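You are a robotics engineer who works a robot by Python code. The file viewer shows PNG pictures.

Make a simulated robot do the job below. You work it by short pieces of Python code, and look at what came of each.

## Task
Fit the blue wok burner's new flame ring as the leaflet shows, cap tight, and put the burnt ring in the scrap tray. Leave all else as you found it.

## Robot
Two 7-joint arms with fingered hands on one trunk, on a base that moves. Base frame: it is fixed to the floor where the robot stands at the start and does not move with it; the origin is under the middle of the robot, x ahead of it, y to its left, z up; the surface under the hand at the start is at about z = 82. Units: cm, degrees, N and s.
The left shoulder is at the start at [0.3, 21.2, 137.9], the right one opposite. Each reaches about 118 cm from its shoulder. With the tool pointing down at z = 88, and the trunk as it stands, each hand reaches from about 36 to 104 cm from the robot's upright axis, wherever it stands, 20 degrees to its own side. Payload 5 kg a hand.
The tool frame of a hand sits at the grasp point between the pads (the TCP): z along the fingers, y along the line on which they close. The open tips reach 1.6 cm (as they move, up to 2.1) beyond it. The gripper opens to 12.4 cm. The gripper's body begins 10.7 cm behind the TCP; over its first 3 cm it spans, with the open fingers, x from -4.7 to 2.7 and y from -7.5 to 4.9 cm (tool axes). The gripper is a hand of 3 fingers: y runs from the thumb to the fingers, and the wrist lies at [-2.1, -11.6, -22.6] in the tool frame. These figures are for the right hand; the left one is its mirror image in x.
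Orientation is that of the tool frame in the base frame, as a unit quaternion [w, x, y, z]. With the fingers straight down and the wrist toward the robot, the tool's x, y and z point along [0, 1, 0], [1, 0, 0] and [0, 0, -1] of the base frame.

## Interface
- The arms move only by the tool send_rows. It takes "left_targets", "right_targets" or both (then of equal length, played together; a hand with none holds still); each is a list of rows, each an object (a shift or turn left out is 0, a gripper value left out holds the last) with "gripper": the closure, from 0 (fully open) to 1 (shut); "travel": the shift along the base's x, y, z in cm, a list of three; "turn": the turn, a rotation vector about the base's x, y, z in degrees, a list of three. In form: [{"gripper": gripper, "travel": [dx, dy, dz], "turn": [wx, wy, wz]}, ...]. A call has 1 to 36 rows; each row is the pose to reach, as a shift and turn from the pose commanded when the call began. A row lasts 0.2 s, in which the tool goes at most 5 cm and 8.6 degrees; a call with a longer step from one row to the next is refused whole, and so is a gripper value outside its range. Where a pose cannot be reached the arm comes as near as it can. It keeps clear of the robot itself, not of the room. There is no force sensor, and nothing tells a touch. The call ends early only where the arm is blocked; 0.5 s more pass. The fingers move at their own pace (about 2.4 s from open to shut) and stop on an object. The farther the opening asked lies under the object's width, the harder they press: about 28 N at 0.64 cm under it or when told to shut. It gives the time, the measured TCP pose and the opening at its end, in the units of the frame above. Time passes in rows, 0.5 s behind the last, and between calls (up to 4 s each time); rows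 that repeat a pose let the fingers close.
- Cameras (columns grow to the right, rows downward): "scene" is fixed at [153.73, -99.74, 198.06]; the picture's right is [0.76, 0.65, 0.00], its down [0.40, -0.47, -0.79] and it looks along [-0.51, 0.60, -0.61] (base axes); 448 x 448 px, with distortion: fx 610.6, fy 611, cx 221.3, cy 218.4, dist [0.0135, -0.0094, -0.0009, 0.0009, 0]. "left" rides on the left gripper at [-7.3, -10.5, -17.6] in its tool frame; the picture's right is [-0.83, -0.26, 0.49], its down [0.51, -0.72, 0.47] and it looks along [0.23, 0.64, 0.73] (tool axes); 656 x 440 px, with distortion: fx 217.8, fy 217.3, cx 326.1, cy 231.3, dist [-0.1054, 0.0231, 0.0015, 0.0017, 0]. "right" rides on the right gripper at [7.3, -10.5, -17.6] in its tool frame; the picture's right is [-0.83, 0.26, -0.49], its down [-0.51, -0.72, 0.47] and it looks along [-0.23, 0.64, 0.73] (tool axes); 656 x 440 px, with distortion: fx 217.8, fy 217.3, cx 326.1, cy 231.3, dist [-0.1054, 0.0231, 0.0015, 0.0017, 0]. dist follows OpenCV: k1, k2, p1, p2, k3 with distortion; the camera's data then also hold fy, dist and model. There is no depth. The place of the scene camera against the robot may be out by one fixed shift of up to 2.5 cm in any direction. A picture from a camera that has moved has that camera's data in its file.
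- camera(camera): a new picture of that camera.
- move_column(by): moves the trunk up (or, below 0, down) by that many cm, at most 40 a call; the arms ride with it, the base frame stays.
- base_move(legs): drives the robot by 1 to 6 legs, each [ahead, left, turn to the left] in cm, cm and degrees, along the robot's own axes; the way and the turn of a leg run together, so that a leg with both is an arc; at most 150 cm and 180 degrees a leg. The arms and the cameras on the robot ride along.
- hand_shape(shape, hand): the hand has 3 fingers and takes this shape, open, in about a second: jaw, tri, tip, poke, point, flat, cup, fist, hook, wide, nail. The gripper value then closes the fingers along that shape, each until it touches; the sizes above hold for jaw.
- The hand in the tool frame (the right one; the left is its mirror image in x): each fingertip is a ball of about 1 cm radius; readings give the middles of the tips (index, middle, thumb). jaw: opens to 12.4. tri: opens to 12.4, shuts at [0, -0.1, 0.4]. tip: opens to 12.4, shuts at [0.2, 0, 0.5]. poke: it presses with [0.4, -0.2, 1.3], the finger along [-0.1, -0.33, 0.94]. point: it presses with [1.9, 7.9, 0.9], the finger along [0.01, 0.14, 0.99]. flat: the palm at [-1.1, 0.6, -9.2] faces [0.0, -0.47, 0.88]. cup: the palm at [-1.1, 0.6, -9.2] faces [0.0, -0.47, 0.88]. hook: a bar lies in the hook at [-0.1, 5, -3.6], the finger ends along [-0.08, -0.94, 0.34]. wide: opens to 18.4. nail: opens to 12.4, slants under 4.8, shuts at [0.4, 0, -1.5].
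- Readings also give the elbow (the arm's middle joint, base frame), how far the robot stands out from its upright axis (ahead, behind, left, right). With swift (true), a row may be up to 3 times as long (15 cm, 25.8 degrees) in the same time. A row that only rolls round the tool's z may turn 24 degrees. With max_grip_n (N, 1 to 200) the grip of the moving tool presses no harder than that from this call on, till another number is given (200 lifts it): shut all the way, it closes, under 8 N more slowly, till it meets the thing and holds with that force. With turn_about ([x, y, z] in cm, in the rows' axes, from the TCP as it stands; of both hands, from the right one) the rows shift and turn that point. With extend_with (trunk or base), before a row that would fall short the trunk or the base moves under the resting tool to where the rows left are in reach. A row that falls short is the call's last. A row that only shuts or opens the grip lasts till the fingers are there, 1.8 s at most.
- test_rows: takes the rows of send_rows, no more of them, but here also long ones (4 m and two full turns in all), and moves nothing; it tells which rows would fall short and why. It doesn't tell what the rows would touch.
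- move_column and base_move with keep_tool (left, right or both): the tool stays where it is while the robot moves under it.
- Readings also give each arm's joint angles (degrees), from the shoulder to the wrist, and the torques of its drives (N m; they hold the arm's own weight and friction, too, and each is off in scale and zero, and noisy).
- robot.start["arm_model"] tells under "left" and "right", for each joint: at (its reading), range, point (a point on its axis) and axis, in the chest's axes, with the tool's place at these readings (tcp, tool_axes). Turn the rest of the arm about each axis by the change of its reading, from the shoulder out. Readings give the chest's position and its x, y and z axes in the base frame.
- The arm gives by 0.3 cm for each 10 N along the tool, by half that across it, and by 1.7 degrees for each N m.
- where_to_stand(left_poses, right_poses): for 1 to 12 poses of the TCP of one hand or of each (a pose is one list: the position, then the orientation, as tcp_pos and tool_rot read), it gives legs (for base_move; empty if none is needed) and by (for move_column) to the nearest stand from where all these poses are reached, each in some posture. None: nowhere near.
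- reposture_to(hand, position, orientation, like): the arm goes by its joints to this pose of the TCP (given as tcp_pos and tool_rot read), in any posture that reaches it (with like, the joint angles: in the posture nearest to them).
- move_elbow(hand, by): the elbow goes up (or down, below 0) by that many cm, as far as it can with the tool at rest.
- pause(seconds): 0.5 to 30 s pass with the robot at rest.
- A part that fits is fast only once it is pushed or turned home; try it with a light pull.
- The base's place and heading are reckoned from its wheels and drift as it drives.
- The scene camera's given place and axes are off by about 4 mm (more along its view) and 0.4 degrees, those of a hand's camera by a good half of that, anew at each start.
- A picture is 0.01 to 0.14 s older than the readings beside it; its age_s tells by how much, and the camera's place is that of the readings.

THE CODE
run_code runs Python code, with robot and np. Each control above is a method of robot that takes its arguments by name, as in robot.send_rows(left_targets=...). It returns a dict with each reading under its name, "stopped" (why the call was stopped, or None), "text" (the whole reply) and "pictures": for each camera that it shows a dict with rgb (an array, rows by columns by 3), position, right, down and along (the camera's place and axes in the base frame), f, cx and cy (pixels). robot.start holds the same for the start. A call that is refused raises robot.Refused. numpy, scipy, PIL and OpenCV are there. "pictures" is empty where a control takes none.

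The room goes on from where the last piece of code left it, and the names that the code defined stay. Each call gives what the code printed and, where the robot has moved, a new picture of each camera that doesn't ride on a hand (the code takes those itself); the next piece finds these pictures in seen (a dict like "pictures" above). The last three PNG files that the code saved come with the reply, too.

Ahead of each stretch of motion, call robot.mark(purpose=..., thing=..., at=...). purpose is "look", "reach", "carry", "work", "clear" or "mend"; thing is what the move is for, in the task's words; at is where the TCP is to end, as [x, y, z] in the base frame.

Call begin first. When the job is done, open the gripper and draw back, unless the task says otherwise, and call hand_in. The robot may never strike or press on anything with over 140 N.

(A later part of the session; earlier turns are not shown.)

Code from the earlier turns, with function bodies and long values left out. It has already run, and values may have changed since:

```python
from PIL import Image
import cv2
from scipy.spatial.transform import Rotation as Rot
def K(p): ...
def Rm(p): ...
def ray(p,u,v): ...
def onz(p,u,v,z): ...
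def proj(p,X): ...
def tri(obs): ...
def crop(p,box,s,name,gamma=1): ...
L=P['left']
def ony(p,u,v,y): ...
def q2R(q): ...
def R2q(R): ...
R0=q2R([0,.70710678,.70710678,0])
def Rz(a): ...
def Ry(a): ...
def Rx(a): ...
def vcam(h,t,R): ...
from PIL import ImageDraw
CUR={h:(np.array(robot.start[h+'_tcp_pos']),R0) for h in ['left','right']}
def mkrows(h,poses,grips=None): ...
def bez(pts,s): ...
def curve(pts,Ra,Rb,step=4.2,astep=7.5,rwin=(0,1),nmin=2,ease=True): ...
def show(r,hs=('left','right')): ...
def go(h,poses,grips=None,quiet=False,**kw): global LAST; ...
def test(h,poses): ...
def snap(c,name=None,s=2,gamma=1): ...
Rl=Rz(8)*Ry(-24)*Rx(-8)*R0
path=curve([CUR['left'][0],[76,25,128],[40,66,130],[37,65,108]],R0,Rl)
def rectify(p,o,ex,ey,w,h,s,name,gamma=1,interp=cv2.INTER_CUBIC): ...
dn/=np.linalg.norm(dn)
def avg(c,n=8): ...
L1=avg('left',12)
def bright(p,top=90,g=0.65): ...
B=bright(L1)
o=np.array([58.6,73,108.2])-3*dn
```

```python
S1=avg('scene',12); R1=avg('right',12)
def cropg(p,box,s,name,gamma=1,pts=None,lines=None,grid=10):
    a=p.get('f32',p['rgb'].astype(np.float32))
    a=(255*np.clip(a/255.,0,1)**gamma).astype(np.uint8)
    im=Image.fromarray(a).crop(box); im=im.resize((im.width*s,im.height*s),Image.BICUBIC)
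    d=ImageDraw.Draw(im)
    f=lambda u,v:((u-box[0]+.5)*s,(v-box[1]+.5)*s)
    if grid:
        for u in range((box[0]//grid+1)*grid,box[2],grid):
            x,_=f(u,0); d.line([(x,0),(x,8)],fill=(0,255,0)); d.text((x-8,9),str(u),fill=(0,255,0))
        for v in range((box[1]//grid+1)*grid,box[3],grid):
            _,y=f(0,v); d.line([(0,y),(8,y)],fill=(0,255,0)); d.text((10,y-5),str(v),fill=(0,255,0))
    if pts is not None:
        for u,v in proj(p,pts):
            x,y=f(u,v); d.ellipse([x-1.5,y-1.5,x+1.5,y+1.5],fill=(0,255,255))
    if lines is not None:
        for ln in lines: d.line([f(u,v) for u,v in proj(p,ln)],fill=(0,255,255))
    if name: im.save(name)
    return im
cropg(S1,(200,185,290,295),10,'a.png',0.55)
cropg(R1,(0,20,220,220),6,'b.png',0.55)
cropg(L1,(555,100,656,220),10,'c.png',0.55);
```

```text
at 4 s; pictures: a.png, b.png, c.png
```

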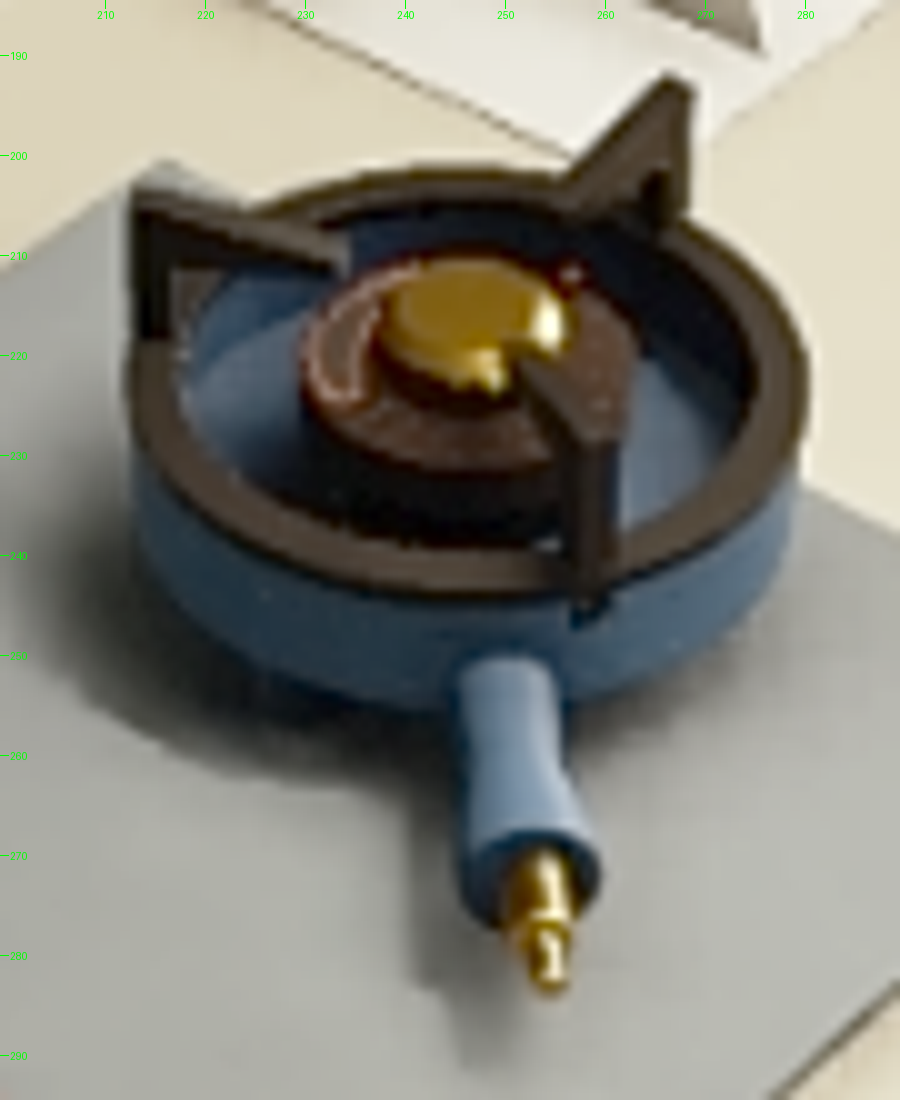

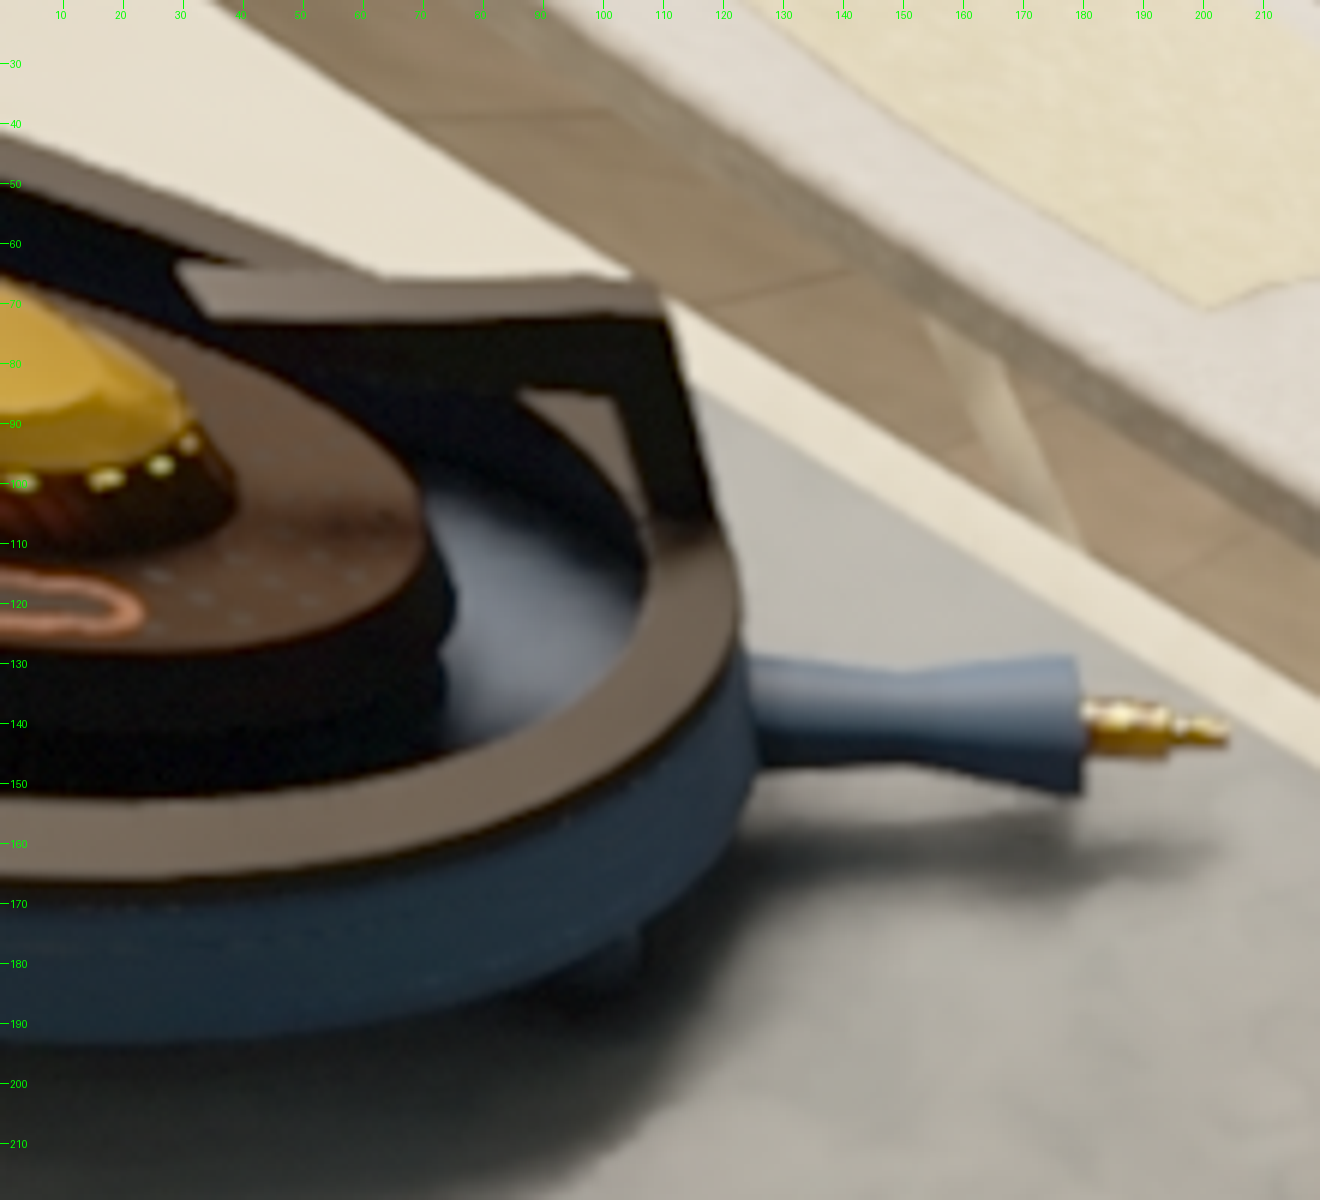

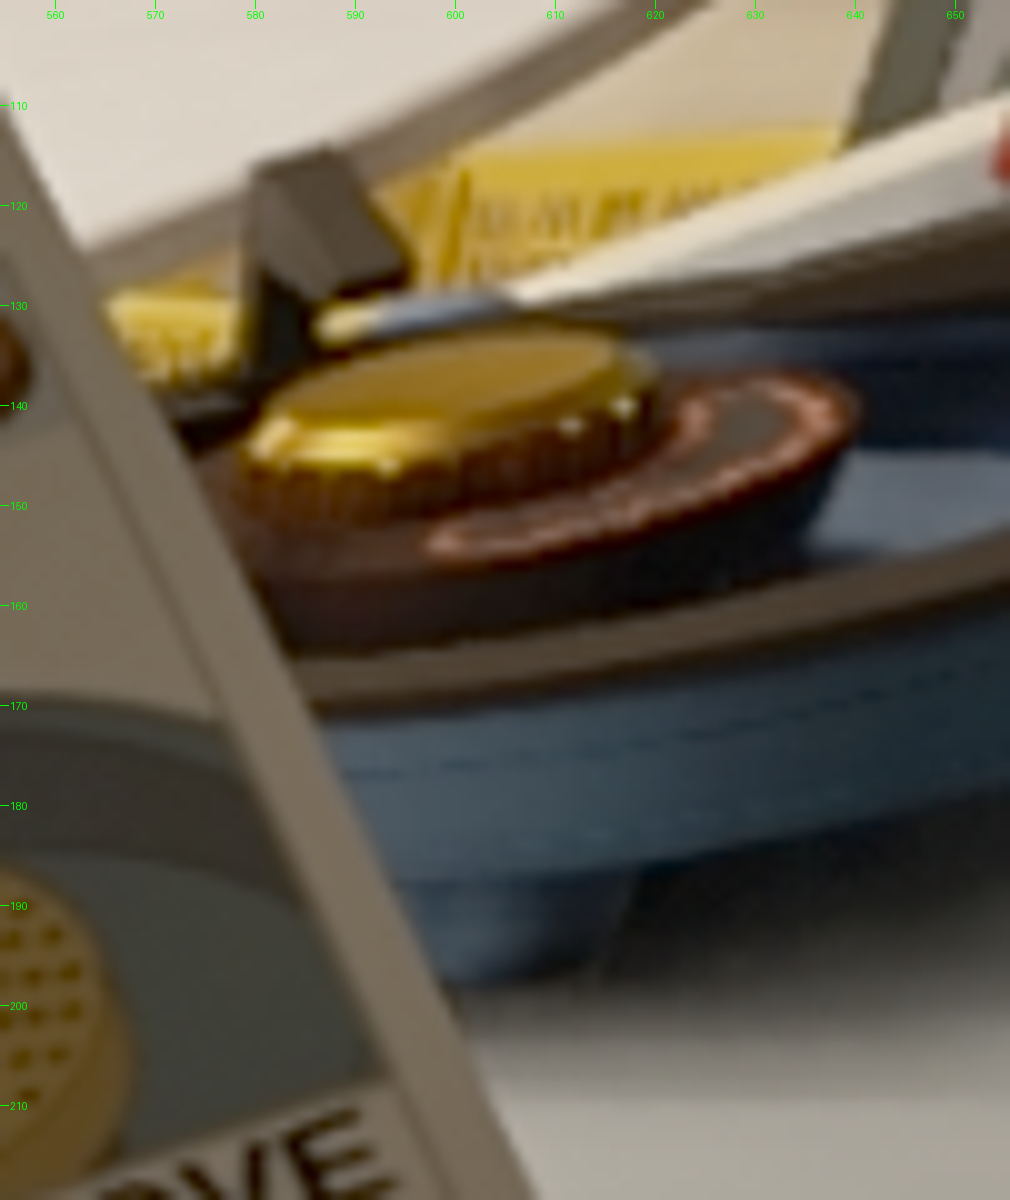

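```python
cropg(L,(345,250,585,440),6,'a.png',0.55)
cropg(R1,(150,165,345,400),5,'b.png',0.7)
cropg(S1,(90,255,240,370),8,'c.png',0.7);
```

```text
at 4 s; pictures: a.png, b.png, c.png
```

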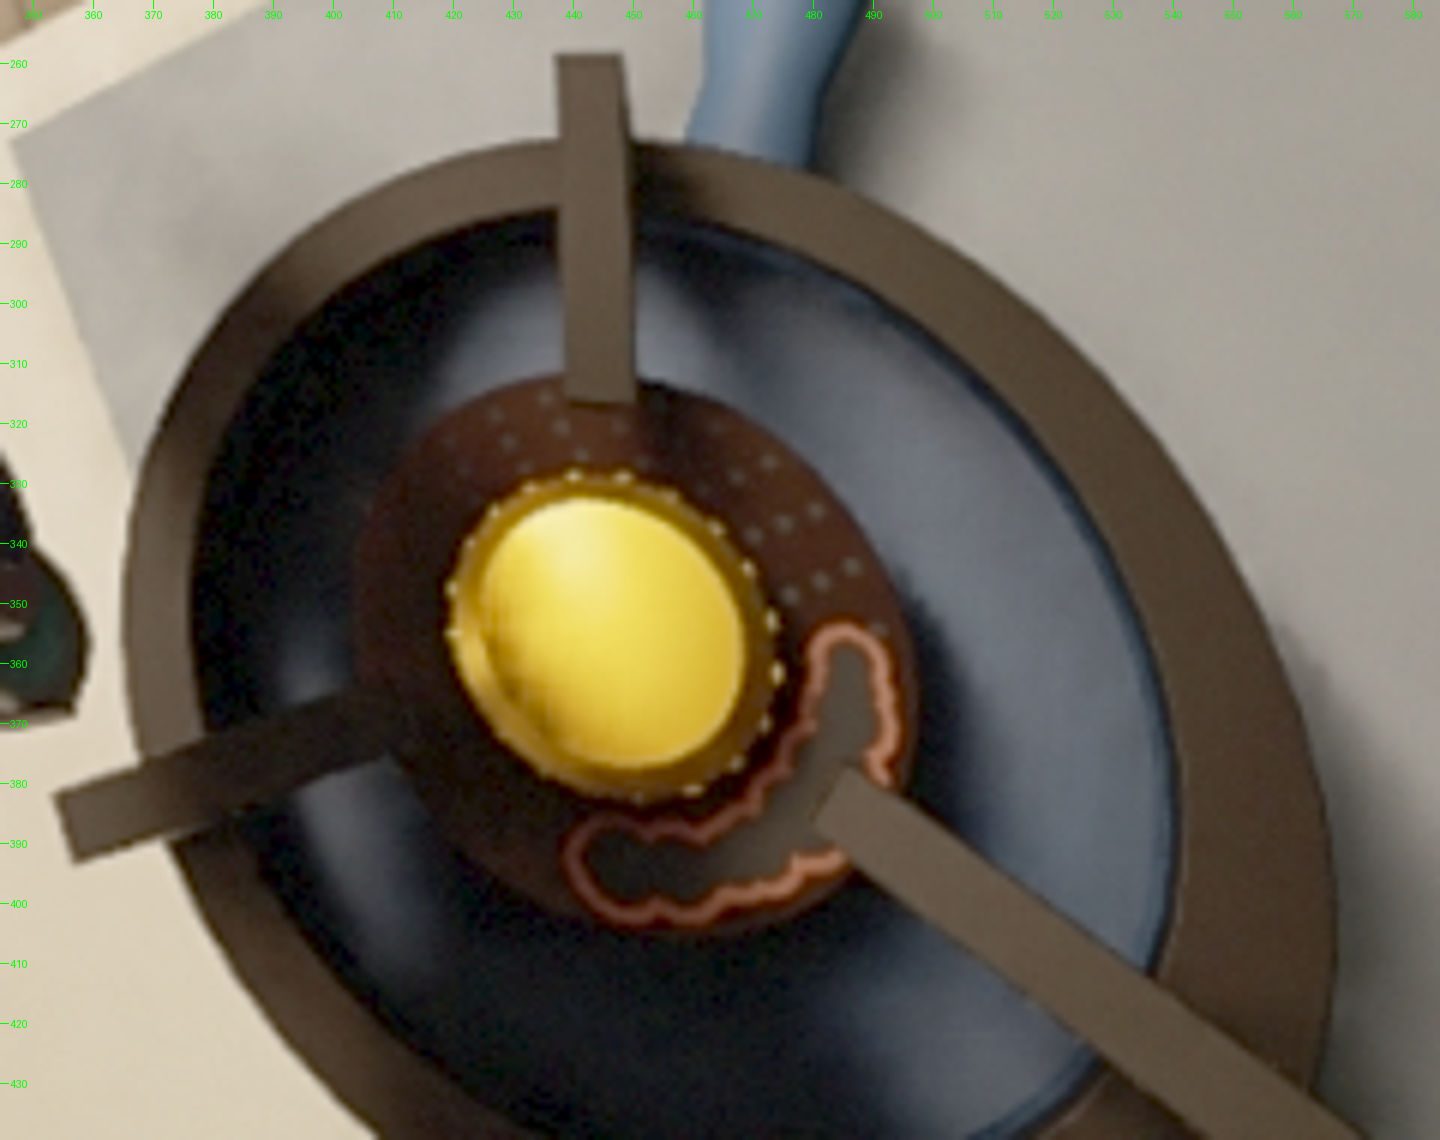

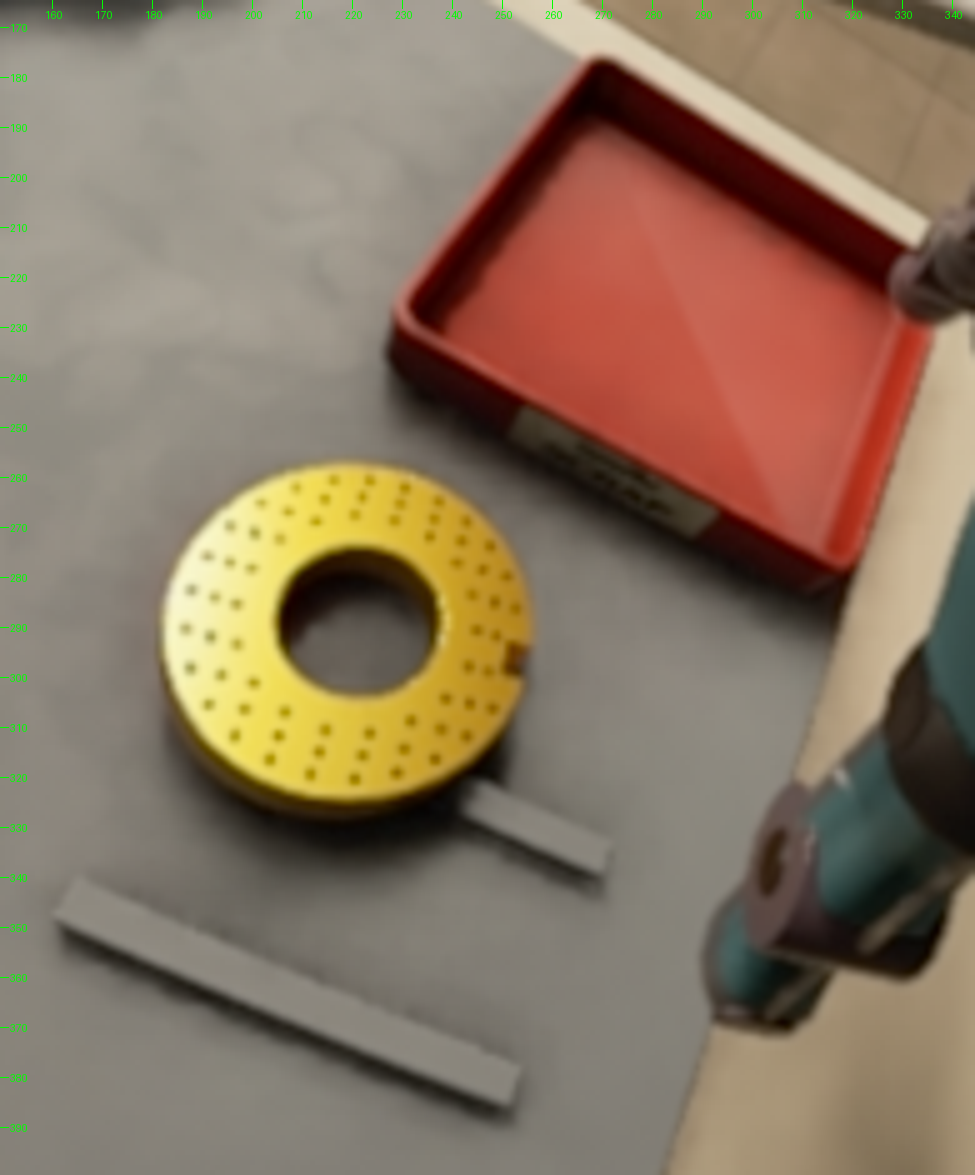

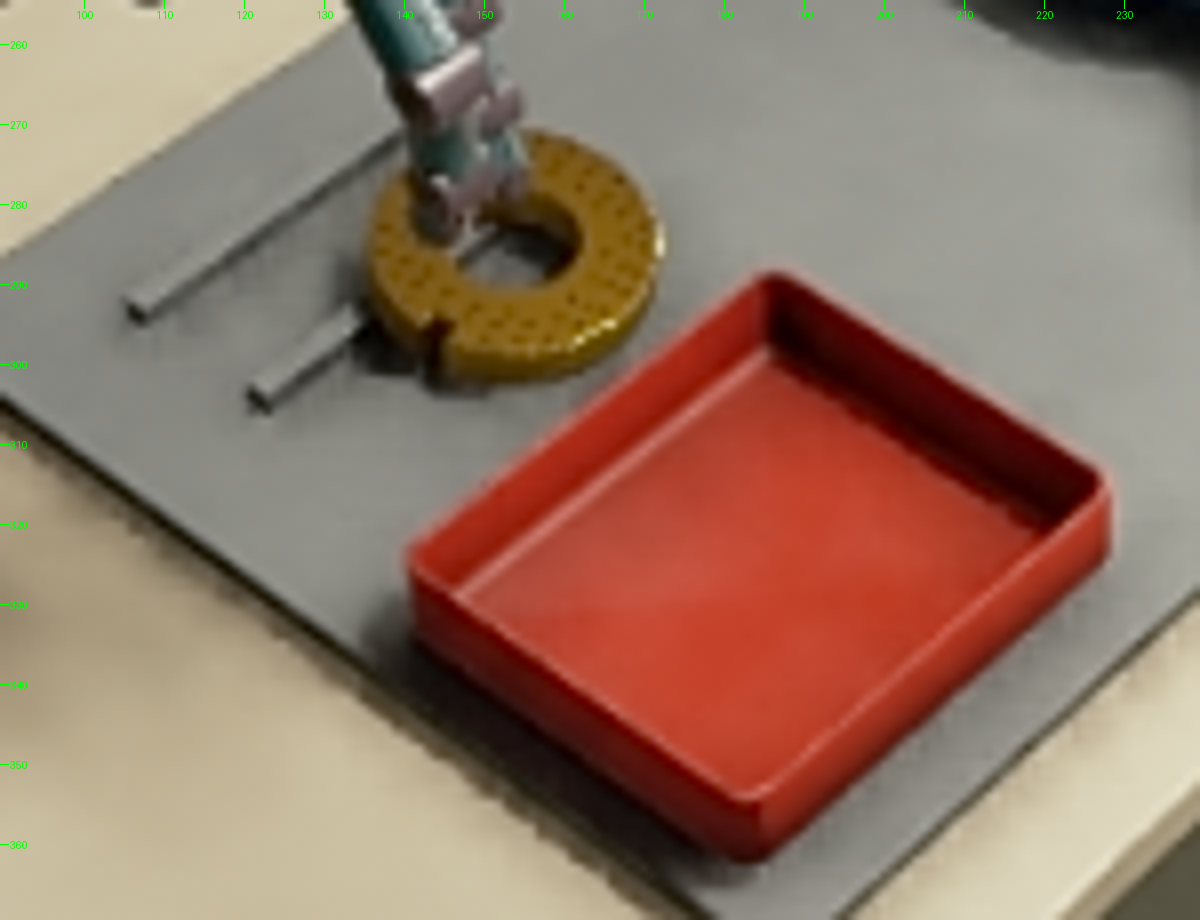

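```python
from scipy.optimize import least_squares
def cp(pts,box,s): return np.array(pts,float)/s+np.array(box[:2])-0.5
def rays(p,uv):
    x=cv2.undistortPointsIter(np.array(uv,float).reshape(-1,1,2),K(p),np.array(p['dist']),None,None,(3,100,1e-9))[:,0]
    return np.c_[x,np.ones(len(x))]
def adj(p,d):
    q=dict(p); M=Rm(p); q['position']=p['position']+M@d[:3]; M=M@Rot.from_rotvec(d[3:6],degrees=True).as_matrix()
    q['right'],q['down'],q['along']=M.T; return q
def circ(c,r,n=90,R=None):
    a=np.linspace(0,2*np.pi,n); X=np.c_[r*np.cos(a),r*np.sin(a),0*a]
    if R is not None: X=R.apply(X)
    return X+np.array(c,float)
def circres(p,uv,c,r,R=None):
    C=proj(p,circ(c,r,181,R)); A=C[:-1];D=C[1:]-A
    out=[]
    for q in uv:
        t=np.clip(((q-A)*D).sum(1)/(D*D).sum(1),0,1); E=q-(A+t[:,None]*D); i=np.argmin((E*E).sum(1))
        out.append((D[i,0]*E[i,1]-D[i,1]*E[i,0])/np.linalg.norm(D[i]))
    return np.array(out)
bL=((345,250),6);bR=((0,20),6);bL1=((555,100),10);bS=((200,185),10);bR2=((150,165),5);bS2=((90,255),8)
OBS=[('L','to',cp([(400,174),(250,300),(160,425),(122,620),(140,760),(240,975),(375,1135),(545,140),(700,145),(900,210),(1100,370),(1250,590),(1335,880),(1318,1070)],*bL)),
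('L','ti',cp([(500,215),(350,277),(230,420),(191,600),(200,730),(700,220),(850,280),(1000,400),(1130,600),(1181,800),(1165,950),(1080,1095)],*bL)),
('L','ro',cp([(500,382),(400,455),(352,600),(700,388),(820,475),(895,590),(918,700),(680,937),(800,910),(480,865)],*bL)),
('L','cf',cp([(590,497),(482,590),(744,650),(640,768),(700,555),(520,530),(720,730)],*bL)),
('L','cg',cp([(574,475),(623,477),(671,497),(716,528),(748,568),(772,620),(778,672),(766,722),(737,762),(693,790),(640,797),(453,588),(452,633),(470,545),(495,511),(530,489)],*bL)),
('R','to',cp([(0,872),(150,878),(400,852),(550,795),(700,680),(740,600),(0,132),(200,205),(370,275)],*bR)),
('R','ti',cp([(0,795),(150,800),(400,772),(550,715),(645,590),(600,465),(530,395),(0,178),(200,250)],*bR)),
('R','ro',cp([(150,652),(300,632),(400,580),(425,520),(380,440),(250,365),(100,305)],*bR)),
('R','rb',cp([(400,675),(300,712),(150,735),(455,600)],*bR)),
('R','cf',cp([(0,410),(60,404),(104,380),(60,320)],*bR)),
('R','cg',cp([(22,483),(105,479),(160,465),(190,443)],*bR)),
('L1','cf',cp([(300,405),(400,413),(520,390),(615,348),(550,332),(400,355)],*bL1)),
('L1','ro',cp([(300,578),(450,575),(650,530),(800,470),(858,410),(780,368)],*bL1)),
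('L1','to',cp([(320,703),(500,688),(750,640),(1000,572)],*bL1)),
('L1','ti',cp([(300,660),(500,645),(750,600),(1000,525)],*bL1)),
('S','to',cp([(400,168),(500,168),(280,198),(720,235),(790,320),(808,380),(770,480),(680,550),(450,593),(300,568),(180,490),(128,390)],*bS)),
('S','ti',cp([(450,203),(300,230),(700,270),(755,360),(730,450),(640,520),(450,550),(300,518),(200,440)],*bS)),
('S','ro',cp([(450,472),(350,440),(300,370),(640,360),(600,285),(400,262)],*bS)),
('S','cf',cp([(460,258),(400,300),(460,345),(530,300)],*bS)),
('R','no',cp([(350,462),(450,486),(510,550),(533,620),(500,730),(430,785),(340,801),(240,775),(175,700),(162,620),(200,525),(270,477)],*bR2)),
('R','ni',cp([(358,547),(420,572),(440,620),(415,675),(358,696),(298,672),(277,622),(300,570)],*bR2)),
('S','no',cp([(540,130),(620,165),(662,240),(620,315),(520,352),(400,310),(368,245),(400,178)],*bS2)),
('S','ni',cp([(540,192),(580,235),(560,275),(510,290),(465,275)],*bS2))]
PT=[('L',(0,'o',1),cp([(556,54)],*bL)),('L',(0,'o',-1),cp([(622,53)],*bL)),('L',(0,'i',1),cp([(567,401)],*bL)),('L',(0,'i',-1),cp([(636,403)],*bL)),
('L',(1,'o',1),cp([(76,865)],*bL)),('L',(1,'o',-1),cp([(53,795)],*bL)),('L',(2,'i',1),cp([(848,767)],*bL)),('L',(2,'i',-1),cp([(812,825)],*bL)),
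('R',(0,'i',1),cp([(175,263)],*bR)),('R',(0,'i',-1),cp([(210,317)],*bR)),('R',(0,'o',1),cp([(655,283)],*bR)),('R',(0,'o',-1),cp([(667,315)],*bR)),
('L1',(0,'o',1),cp([(255,165)],*bL1)),('L1',(0,'o',-1),cp([(325,146)],*bL1)),
('S',(1,'o',1),cp([(668,72)],*bS)),('S',(1,'o',-1),cp([(695,83)],*bS)),('S',(2,'o',-1),cp([(135,188)],*bS)),('S',(2,'o',1),cp([(130,208)],*bS)),('S',(0,'o',-1),cp([(578,445)],*bS)),('S',(0,'o',1),cp([(618,437)],*bS))]
FREE={'rib1a':[('R',cp([(515,1087)],*bR2)),('S',cp([(133,304)],*bS2))],'rib2a':[('R',cp([(607,860)],*bR2)),('S',cp([(257,394)],*bS2))],
'notch':[('R',cp([(505,658)],*bR2)),('S',cp([(442,320)],*bS2))],
'trayNL':[('R',cp([(397,310)],*bR2)),('S',cp([(772,272)],*bS2))],'trayFL':[('R',cp([(600,60)],*bR2)),('S',cp([(1108,480)],*bS2))],'trayNR':[('R',cp([(845,567)],*bR2)),('S',cp([(410,558)],*bS2))],
'noz':[('R',cp([(1228,733)],*bR)),('S',cp([(551,988)],*bS)),('L',np.array([[481.7,215.2]]))],
'mat':[('L',cp([(12,140)],*bL)),('S',np.array([[320.8,255.3]]))]}
names=dict(cx=69,cy=9,zt=89,Ro=10,Ri=8.5,th=-30,po=10,pz=93,pw=1,pi=4,piz=91,zr=89.5,rr=5,zb=88,zc=91,rcf=2.2,zg=90.5,rcg=2.8,nx=63,ny=-22,nz=84,ntx=0,nty=0,nri=2)
keys=list(names);fk=list(FREE)
def unpack(x):
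    m=dict(zip(keys,x)); o=len(keys); d={'L':x[o:o+6],'R':x[o+6:o+12],'S':x[o+12:o+18]}; F=x[o+18:].reshape(-1,3)
    cams={'L':adj(L,d['L']),'L1':adj(L1,d['L']),'R':adj(R1,d['R']),'S':adj(S1,d['S'])}
    return m,d,F,cams
def circs(m):
    c=lambda z:[m['cx'],m['cy'],z]; Rn=Rot.from_rotvec([m['ntx'],m['nty'],0],degrees=True); n=[m['nx'],m['ny'],m['nz']]
    return dict(to=(c(m['zt']),m['Ro'],None),ti=(c(m['zt']),m['Ri'],None),ro=(c(m['zr']),m['rr'],None),rb=(c(m['zb']),m['rr'],None),cf=(c(m['zc']),m['rcf'],None),cg=(c(m['zg']),m['rcg'],None),no=(n,m['rr'],Rn),ni=(n,m['nri'],Rn))
def prong(m,k,w,s):
    r,z=(m['po'],m['pz']) if w=='o' else (m['pi'],m['piz'])
    return Rz(m['th']+120*k).apply([r,s*m['pw']/2,z])+[m['cx'],m['cy'],0]
def resid(x):
    m,d,F,cams=unpack(x); C=circs(m); r=[]
    for c,n,uv in OBS: r+=list(circres(cams[c],uv,*C[n])/0.5)
    for c,a,uv in PT: r+=list((proj(cams[c],prong(m,*a))[0]-uv[0])/0.6)
    for k,X in zip(fk,F):
        for c,uv in FREE[k]: r+=list((proj(cams[c],X)[0]-uv[0])/0.8)
    for c in 'LR': r+=list(d[c]/np.array([.2,.2,.25,.25,.25,.25]))
    r+=list(d['S']/np.array([1.3,1.3,1.3,.3,.3,.3]))
    return np.array(r)
F0=[tri([({'L':L,'R':R1,'S':S1}[c],*uv[0]) for c,uv in FREE[k]])[0] for k in fk]
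x0=np.r_[list(names.values()),np.zeros(18),np.ravel(F0)]
sol=least_squares(resid,x0,loss='soft_l1'); m,d,F,cams=unpack(sol.x)
sd=np.sqrt(np.diag(np.linalg.inv(sol.jac.T@sol.jac)))
print({k:(round(float(v),2),round(float(s),2)) for (k,v),s in zip(m.items(),sd)}); print(d); print(dict(zip(fk,F))); print(np.sqrt(np.mean(sol.fun**2)),np.abs(sol.fun).max())
M0=m;D0=d
```

```text
{'cx': (68.67, 0.17), 'cy': (8.9, 0.19), 'zt': (90.81, 0.19), 'Ro': (9.84, 0.04), 'Ri': (8.24, 0.04), 'th': (-30.42, 0.2), 'po': (9.79, 0.06), 'pz': (95.66, 0.19), 'pw': (1.11, 0.04), 'pi': (3.66, 0.03), 'piz': (94.52, 0.19), 'zr': (91.05, 0.2), 'rr': (4.85, 0.03), 'zb': (89.44, 0.2), 'zc': (93.08, 0.19), 'rcf': (2.13, 0.02), 'zg': (92.36, 0.19), 'rcg': (2.65, 0.02), 'nx': (62.67, 0.18), 'ny': (-22.93, 0.17), 'nz': (85.67, 0.25), 'ntx': (1.28, 1.21), 'nty': (6.09, 1.23), 'nri': (2.14, 0.03)}
{'L': array([-0.07,  0.  ,  0.1 ,  0.17,  0.17, -0.08]), 'R': array([ 0.08,  0.01,  0.14,  0.09, -0.09,  0.14]), 'S': array([-0.96, -1.29, -0.85, -0.07, -0.23,  0.28])}
{'rib1a': array([ 54.  , -32.23,  84.2 ]), 'rib2a': array([ 60.05, -32.3 ,  84.01]), 'notch': array([ 63.51, -26.96,  85.57]), 'trayNL': array([ 71.05, -19.06,  86.66]), 'trayFL': array([ 85.24, -19.24,  86.51]), 'trayNR': array([ 70.86, -35.49,  86.53]), 'noz': array([83.62, -6.19, 86.82]), 'mat': array([88.6 , 18.75, 82.54])}
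0.8943850736869898 4.739552370338045
at 4 s; pictures: none, as the robot has not moved
```

```python
cR=cams['R']
def onplane(p,uv,X0,n):
    d=ray(p,*uv); return p['position']+d*((np.array(X0)-p['position'])@n)/(d@n)
C=np.array([m['cx'],m['cy'],0])
n=Rz(m['th']).apply([0,1,0]); X0=C-n*m['pw']/2
for q in [(210,317),(560,314),(667,315),(240,365),(400,385),(520,388),(615,398),(655,520),(718,520)]:
    X=onplane(cR,cp([q],*bR)[0],X0,n); print(q,Rz(-m['th']).apply(X-C))
n=Rz(m['th']+240).apply([0,1,0]); X0=C+n*m['pw']/2
for q in [(345,257),(345,275),(168,270),(168,335),(130,208),(130,335)]:
    X=onplane(cams['S'],cp([q],*bS)[0],X0,n); print(q,Rz(-m['th']-240).apply(X-C))
pre=np.array([68.7,14.3,101.5])
path=curve([CUR['left'][0],[40,66,131],[70,22,134],pre],CUR['left'][1],Rz(-0.4)*R0,rwin=(0,.85))
print(len(path)); test('left',path)
for t,R in path:
    hp=t+R.apply([[0,7,1.5],[0,-7,1.5]]); print(t,hp[0],hp[1])
```

```text
(210, 317) [ 3.6  -0.55 94.41]
(560, 314) [ 8.06 -0.55 95.46]
(667, 315) [ 9.74 -0.55 95.69]
(240, 365) [ 3.58 -0.55 93.62]
(400, 385) [ 5.38 -0.55 93.65]
(520, 388) [ 7.05 -0.55 93.84]
(615, 398) [ 8.48 -0.55 93.79]
(655, 520) [ 8.54 -0.55 90.88]
(718, 520) [ 9.73 -0.55 90.87]
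(345, 257) [ 3.5   0.55 94.79]
(345, 275) [ 3.49  0.55 94.15]
(168, 270) [ 8.63  0.55 93.63]
(168, 335) [ 8.65  0.55 91.27]
(130, 208) [ 9.7   0.55 95.7 ]
(130, 335) [ 9.77  0.55 91.11]
21
every row is in reach
left fingertips at the last pose, as now bent (base frame): [[75.8, 13.3, 101.1], [75.8, 15.8, 101.0], [61.5, 14.3, 101.3]]
[ 37.37  64.96 110.17] [ 44.36  65.69 111.57] [ 31.61  63.98 106.04]
[ 38.51  64.16 113.92] [ 45.53  64.84 115.15] [ 32.63  63.25 109.93]
[ 40.12  62.53 117.19] [ 47.18  63.15 118.25] [ 34.14  61.68 113.35]
[ 42.06  60.26 119.86] [ 49.14  60.83 120.74] [ 35.98  59.48 116.16]
[ 44.18  57.58 121.95] [ 51.29  58.09 122.65] [ 38.01  56.86 118.4 ]
[ 46.4   54.62 123.51] [ 53.52  55.09 124.04] [ 40.13  53.97 120.11]
[ 48.65  51.49 124.6 ] [ 55.78  51.91 124.96] [ 42.29  50.9  121.36]
[ 50.9   48.25 125.28] [ 58.05  48.61 125.46] [ 44.46  47.72 122.19]
[ 53.14  44.93 125.57] [ 60.29  45.25 125.57] [ 46.62  44.47 122.64]
[ 55.33  41.57 125.48] [ 62.48  41.84 125.31] [ 48.74  41.18 122.72]
[ 57.46  38.21 125.03] [ 64.61  38.43 124.67] [ 50.8   37.88 122.42]
[ 59.51  34.87 124.19] [ 66.64  35.04 123.66] [ 52.78  34.59 121.75]
[ 61.44  31.58 122.96] [ 68.57  31.71 122.25] [ 54.66  31.37 120.69]
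[ 63.24  28.39 121.32] [ 70.34  28.48 120.44] [ 56.4   28.24 119.23]
[ 64.85  25.35 119.26] [ 71.93  25.4  118.2 ] [ 57.96  25.26 117.34]
[ 66.23  22.54 116.77] [ 73.28  22.54 115.53] [ 59.29  22.5  115.02]
[ 67.34  20.01 113.87] [ 74.36  19.98 112.45] [ 60.36  20.03 112.29]
[ 68.14  17.84 110.6 ] [ 75.14  17.79 109.1 ] [ 61.14  17.89 109.1 ]
[ 68.6   16.08 107.02] [ 75.6   16.03 105.52] [ 61.6   16.13 105.52]
[ 68.74  14.76 103.25] [ 75.74  14.71 101.75] [ 61.74  14.81 101.75]
[ 68.7  14.3 101.5] [ 75.7   14.25 100.  ] [ 61.7   14.35 100.  ]
at 4 s; pictures: scene
```

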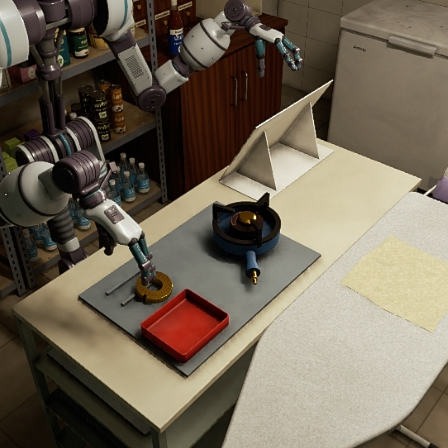

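```python
robot.mark(purpose='reach',thing='pan support',at=[68.7,14.3,94.8])
r=go('left',path,grips=list(np.linspace(0.03,0.65,len(path))))
print(r['left_fingertips'])
L2=avg('left',8); R2=avg('right',4)
def model_lines(m):
    C=circs(m); ls=[circ(*C[k][:2],90,C[k][2]) for k in ['to','ti','ro','cf']]
    for k in range(3): ls.append(np.array([prong(m,k,'o',1),prong(m,k,'i',1),prong(m,k,'i',-1),prong(m,k,'o',-1),prong(m,k,'o',1)]))
    return ls
cropg(adj(L2,D0['L']),(290,130,590,400),5,'a.png',0.55,lines=model_lines(m));
```

```text
t 9.1 stopped None
left [68.74, 14.45, 101.39] [0.0, 0.71, 0.704, -0.001] open 4.3 J [41.4, 29.1, -33.1, 110.0, 22.9, -90.8, 37.6] elb [27.09, 42.58, 104.65] tq [30.63, 10.94, 15.38, 16.3, -0.66, 1.16, -0.05]
err 0.19 0.14
[[-0.95, 2.81, 0.38], [1.62, 3.12, 0.49], [0.03, -2.78, 0.36]]
at 9 s; pictures: scene, a.png
```

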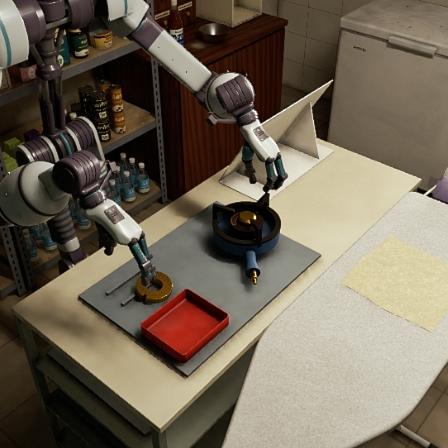

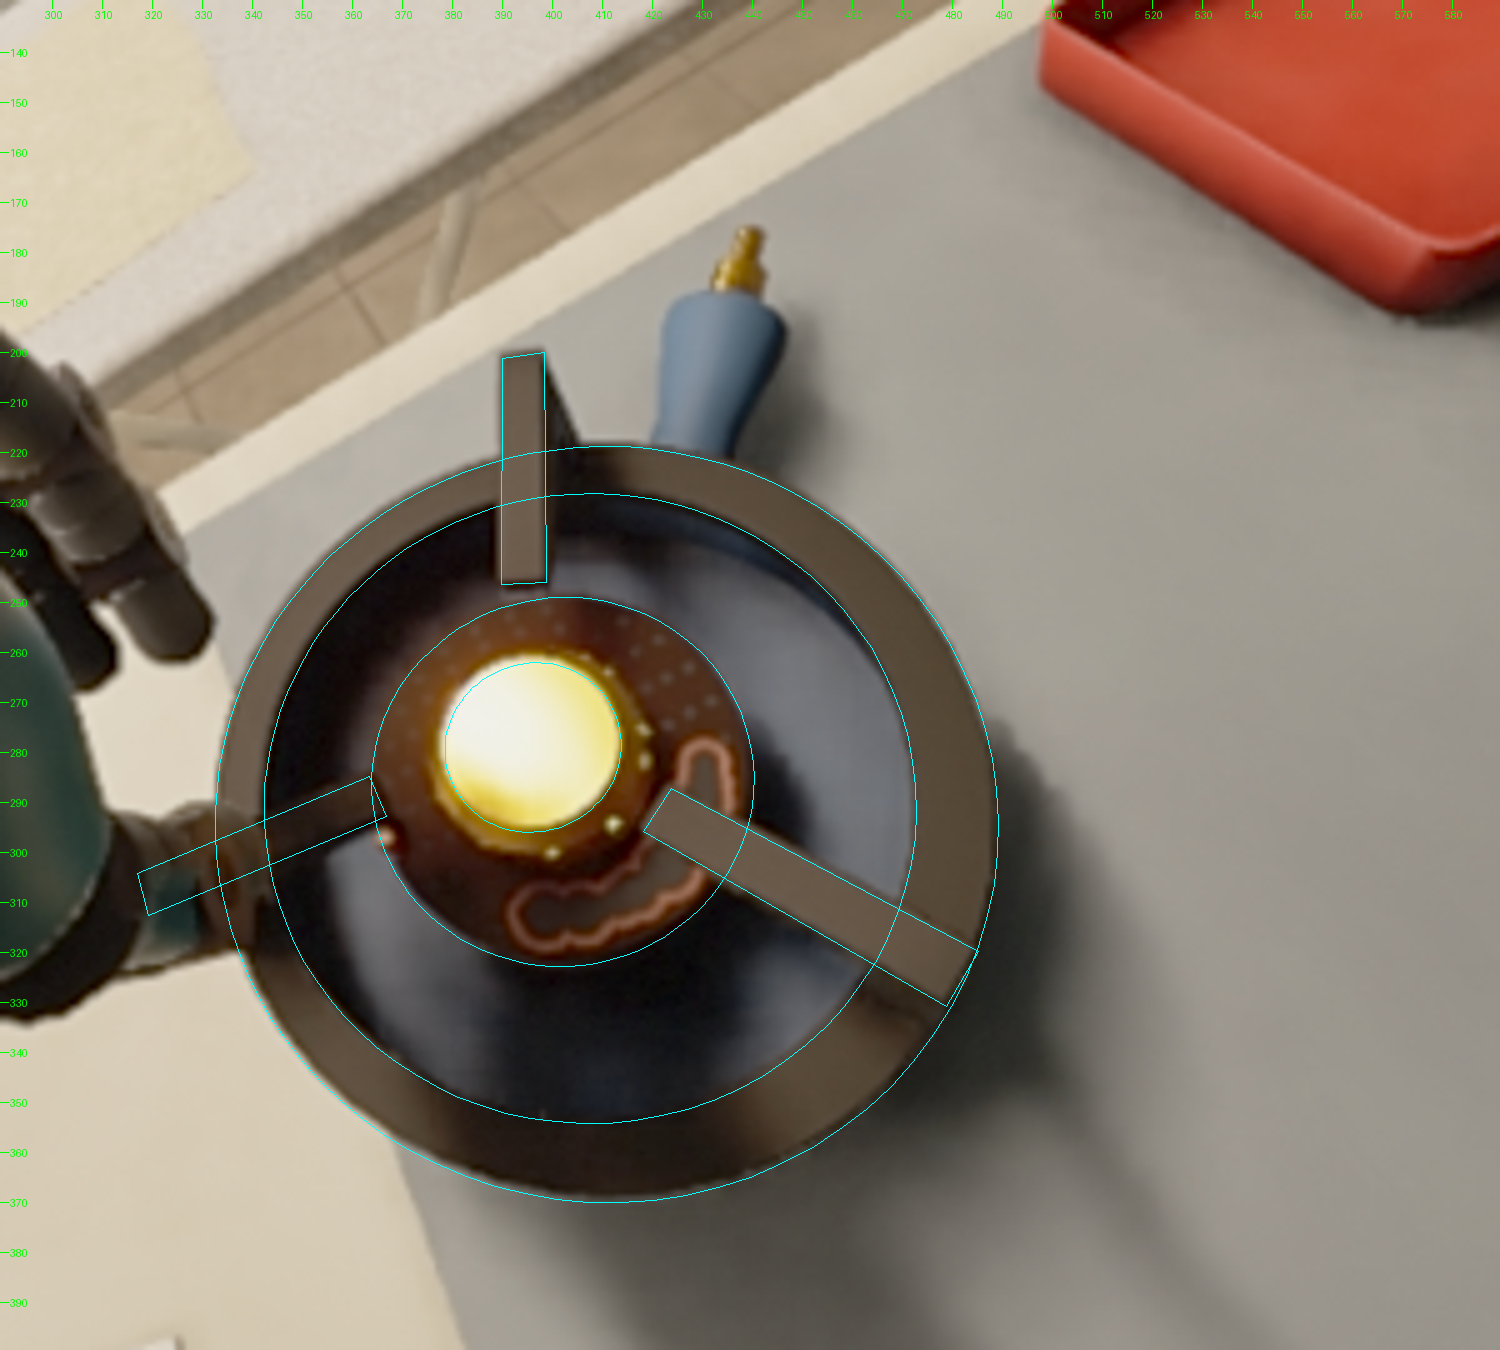

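```python
Rg=Rz(-0.4)*R0
gp=np.array([68.68,14.2,94.8])
ps=[(np.array([68.68,14.2,z]),Rg) for z in (99.3,96.8,95.3,94.8)]+[(gp,Rg)]*2
r=go('left',ps,grips=[.68,.72,.75,.77,1,1])
print(r['left_fingertips'])
L3=avg('left',6)
cropg(adj(L3,D0['L']),(280,130,560,380),5,'a.png',0.55,lines=model_lines(m));
```

```text
t 12.0 stopped None
left [68.71, 14.16, 94.71] [0.002, 0.71, 0.704, -0.001] open 0.67 J [36.9, 28.8, -34.5, 106.8, 19.4, -83.9, 37.8] elb [24.47, 42.51, 102.14] tq [29.08, 10.28, 14.46, 19.42, -0.55, 1.34, 0.15]
err 0.1 0.27
[[-1.04, 1.16, 0.5], [1.62, 1.21, 0.52], [0.03, -1.33, 0.3]]
at 12 s; pictures: scene, a.png
```

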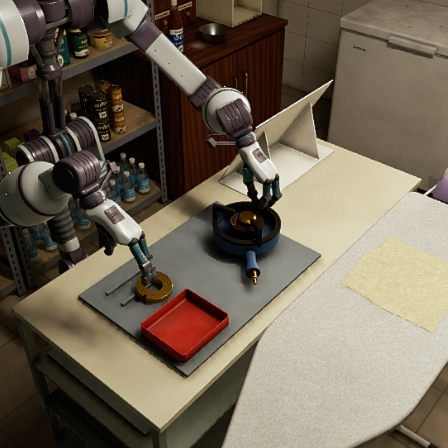

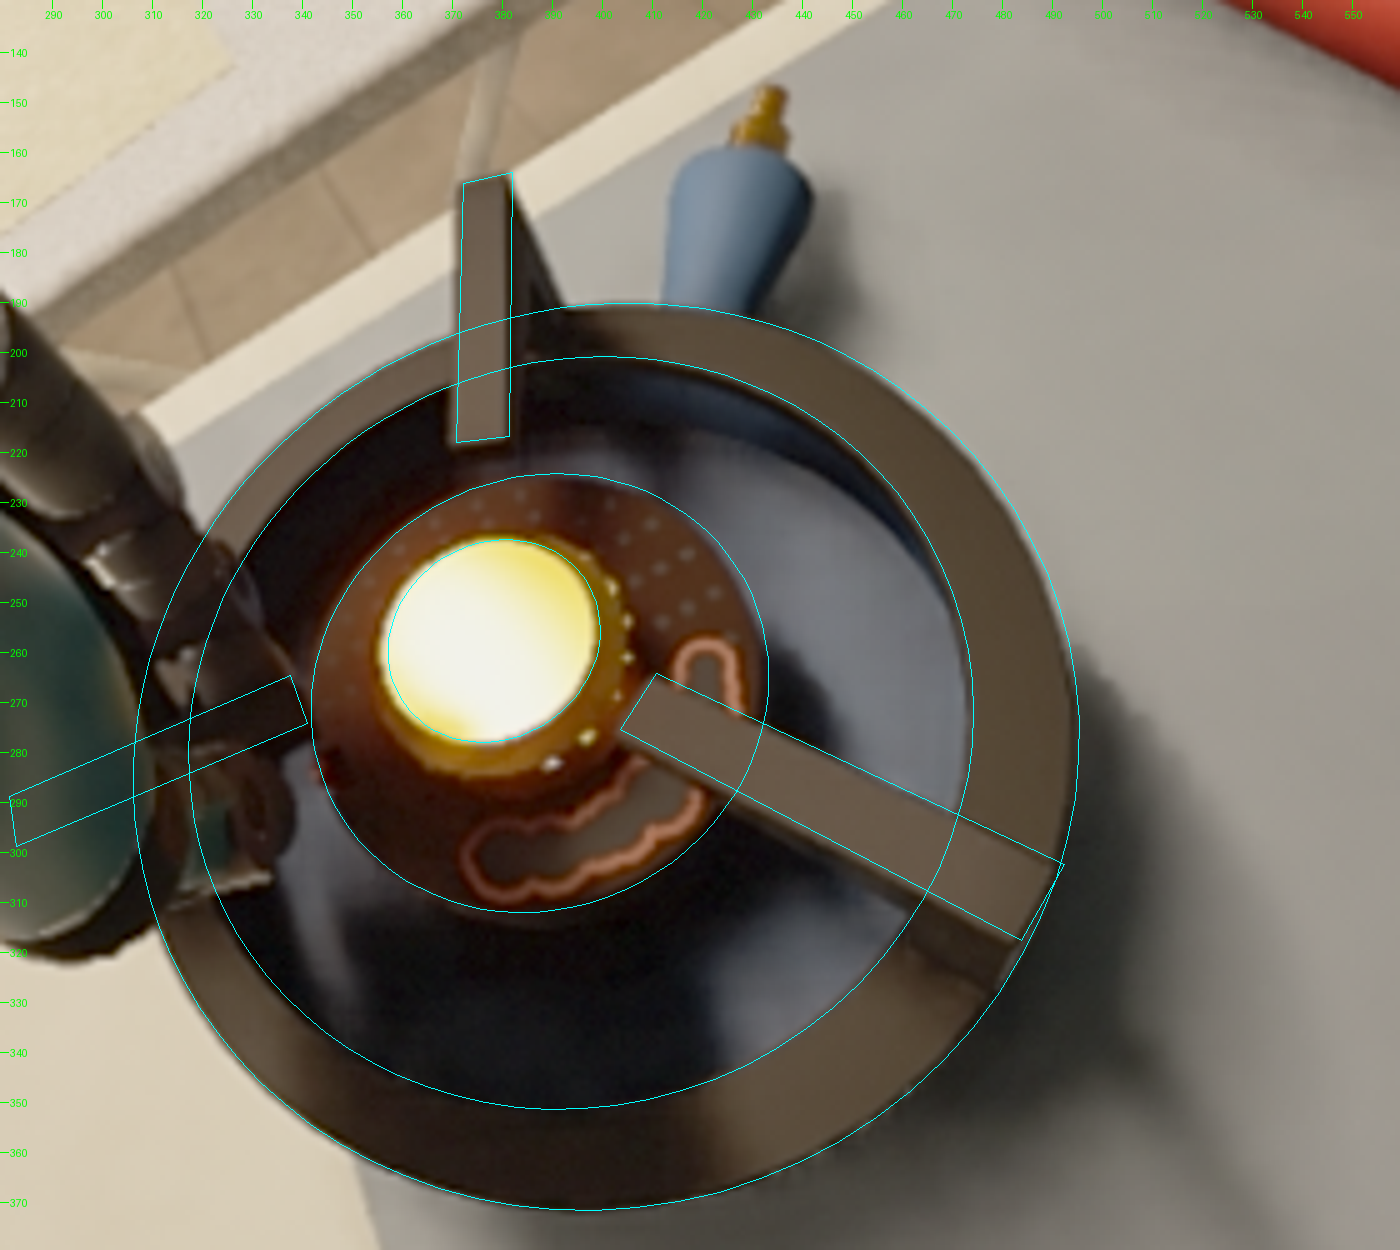

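```python
robot.mark(purpose='carry',thing='pan support',at=[68.7,14.2,98.8])
ps=[(gp+[0,0,z],Rg) for z in (0.4,1.1,2.1,3.2,4.0)]
r=go('left',ps)
print(r['left_fingertips'])
L4=avg('left',6); S4=avg('scene',6)
def trivet_lines(m):
    C=circs(m); ls=[circ(*C[k][:2],90,C[k][2]) for k in ['to','ti']]
    for k in range(3): ls.append(np.array([prong(m,k,'o',1),prong(m,k,'i',1),prong(m,k,'i',-1),prong(m,k,'o',-1),prong(m,k,'o',1)]))
    return ls
q=dict(adj(L3,D0['L'])); q['f32']=L4['f32']
cropg(q,(280,130,560,380),5,'a.png',0.55,lines=trivet_lines(m))
cropg(S4,(200,165,290,275),10,'b.png',0.55);
```

```text
t 13.5 stopped None
left [68.84, 14.18, 98.78] [-0.002, 0.711, 0.703, 0.002] open 0.54 J [39.6, 28.6, -33.6, 108.8, 21.0, -88.6, 37.3] elb [26.0, 42.18, 103.45] tq [34.34, 7.62, 17.7, 20.54, -0.33, 1.94, 0.23]
err 0.16 0.41
[[-1.04, 1.16, 0.5], [1.75, 1.1, 0.39], [-0.17, -1.53, 0.32]]
at 13 s; pictures: scene, a.png, b.png
```

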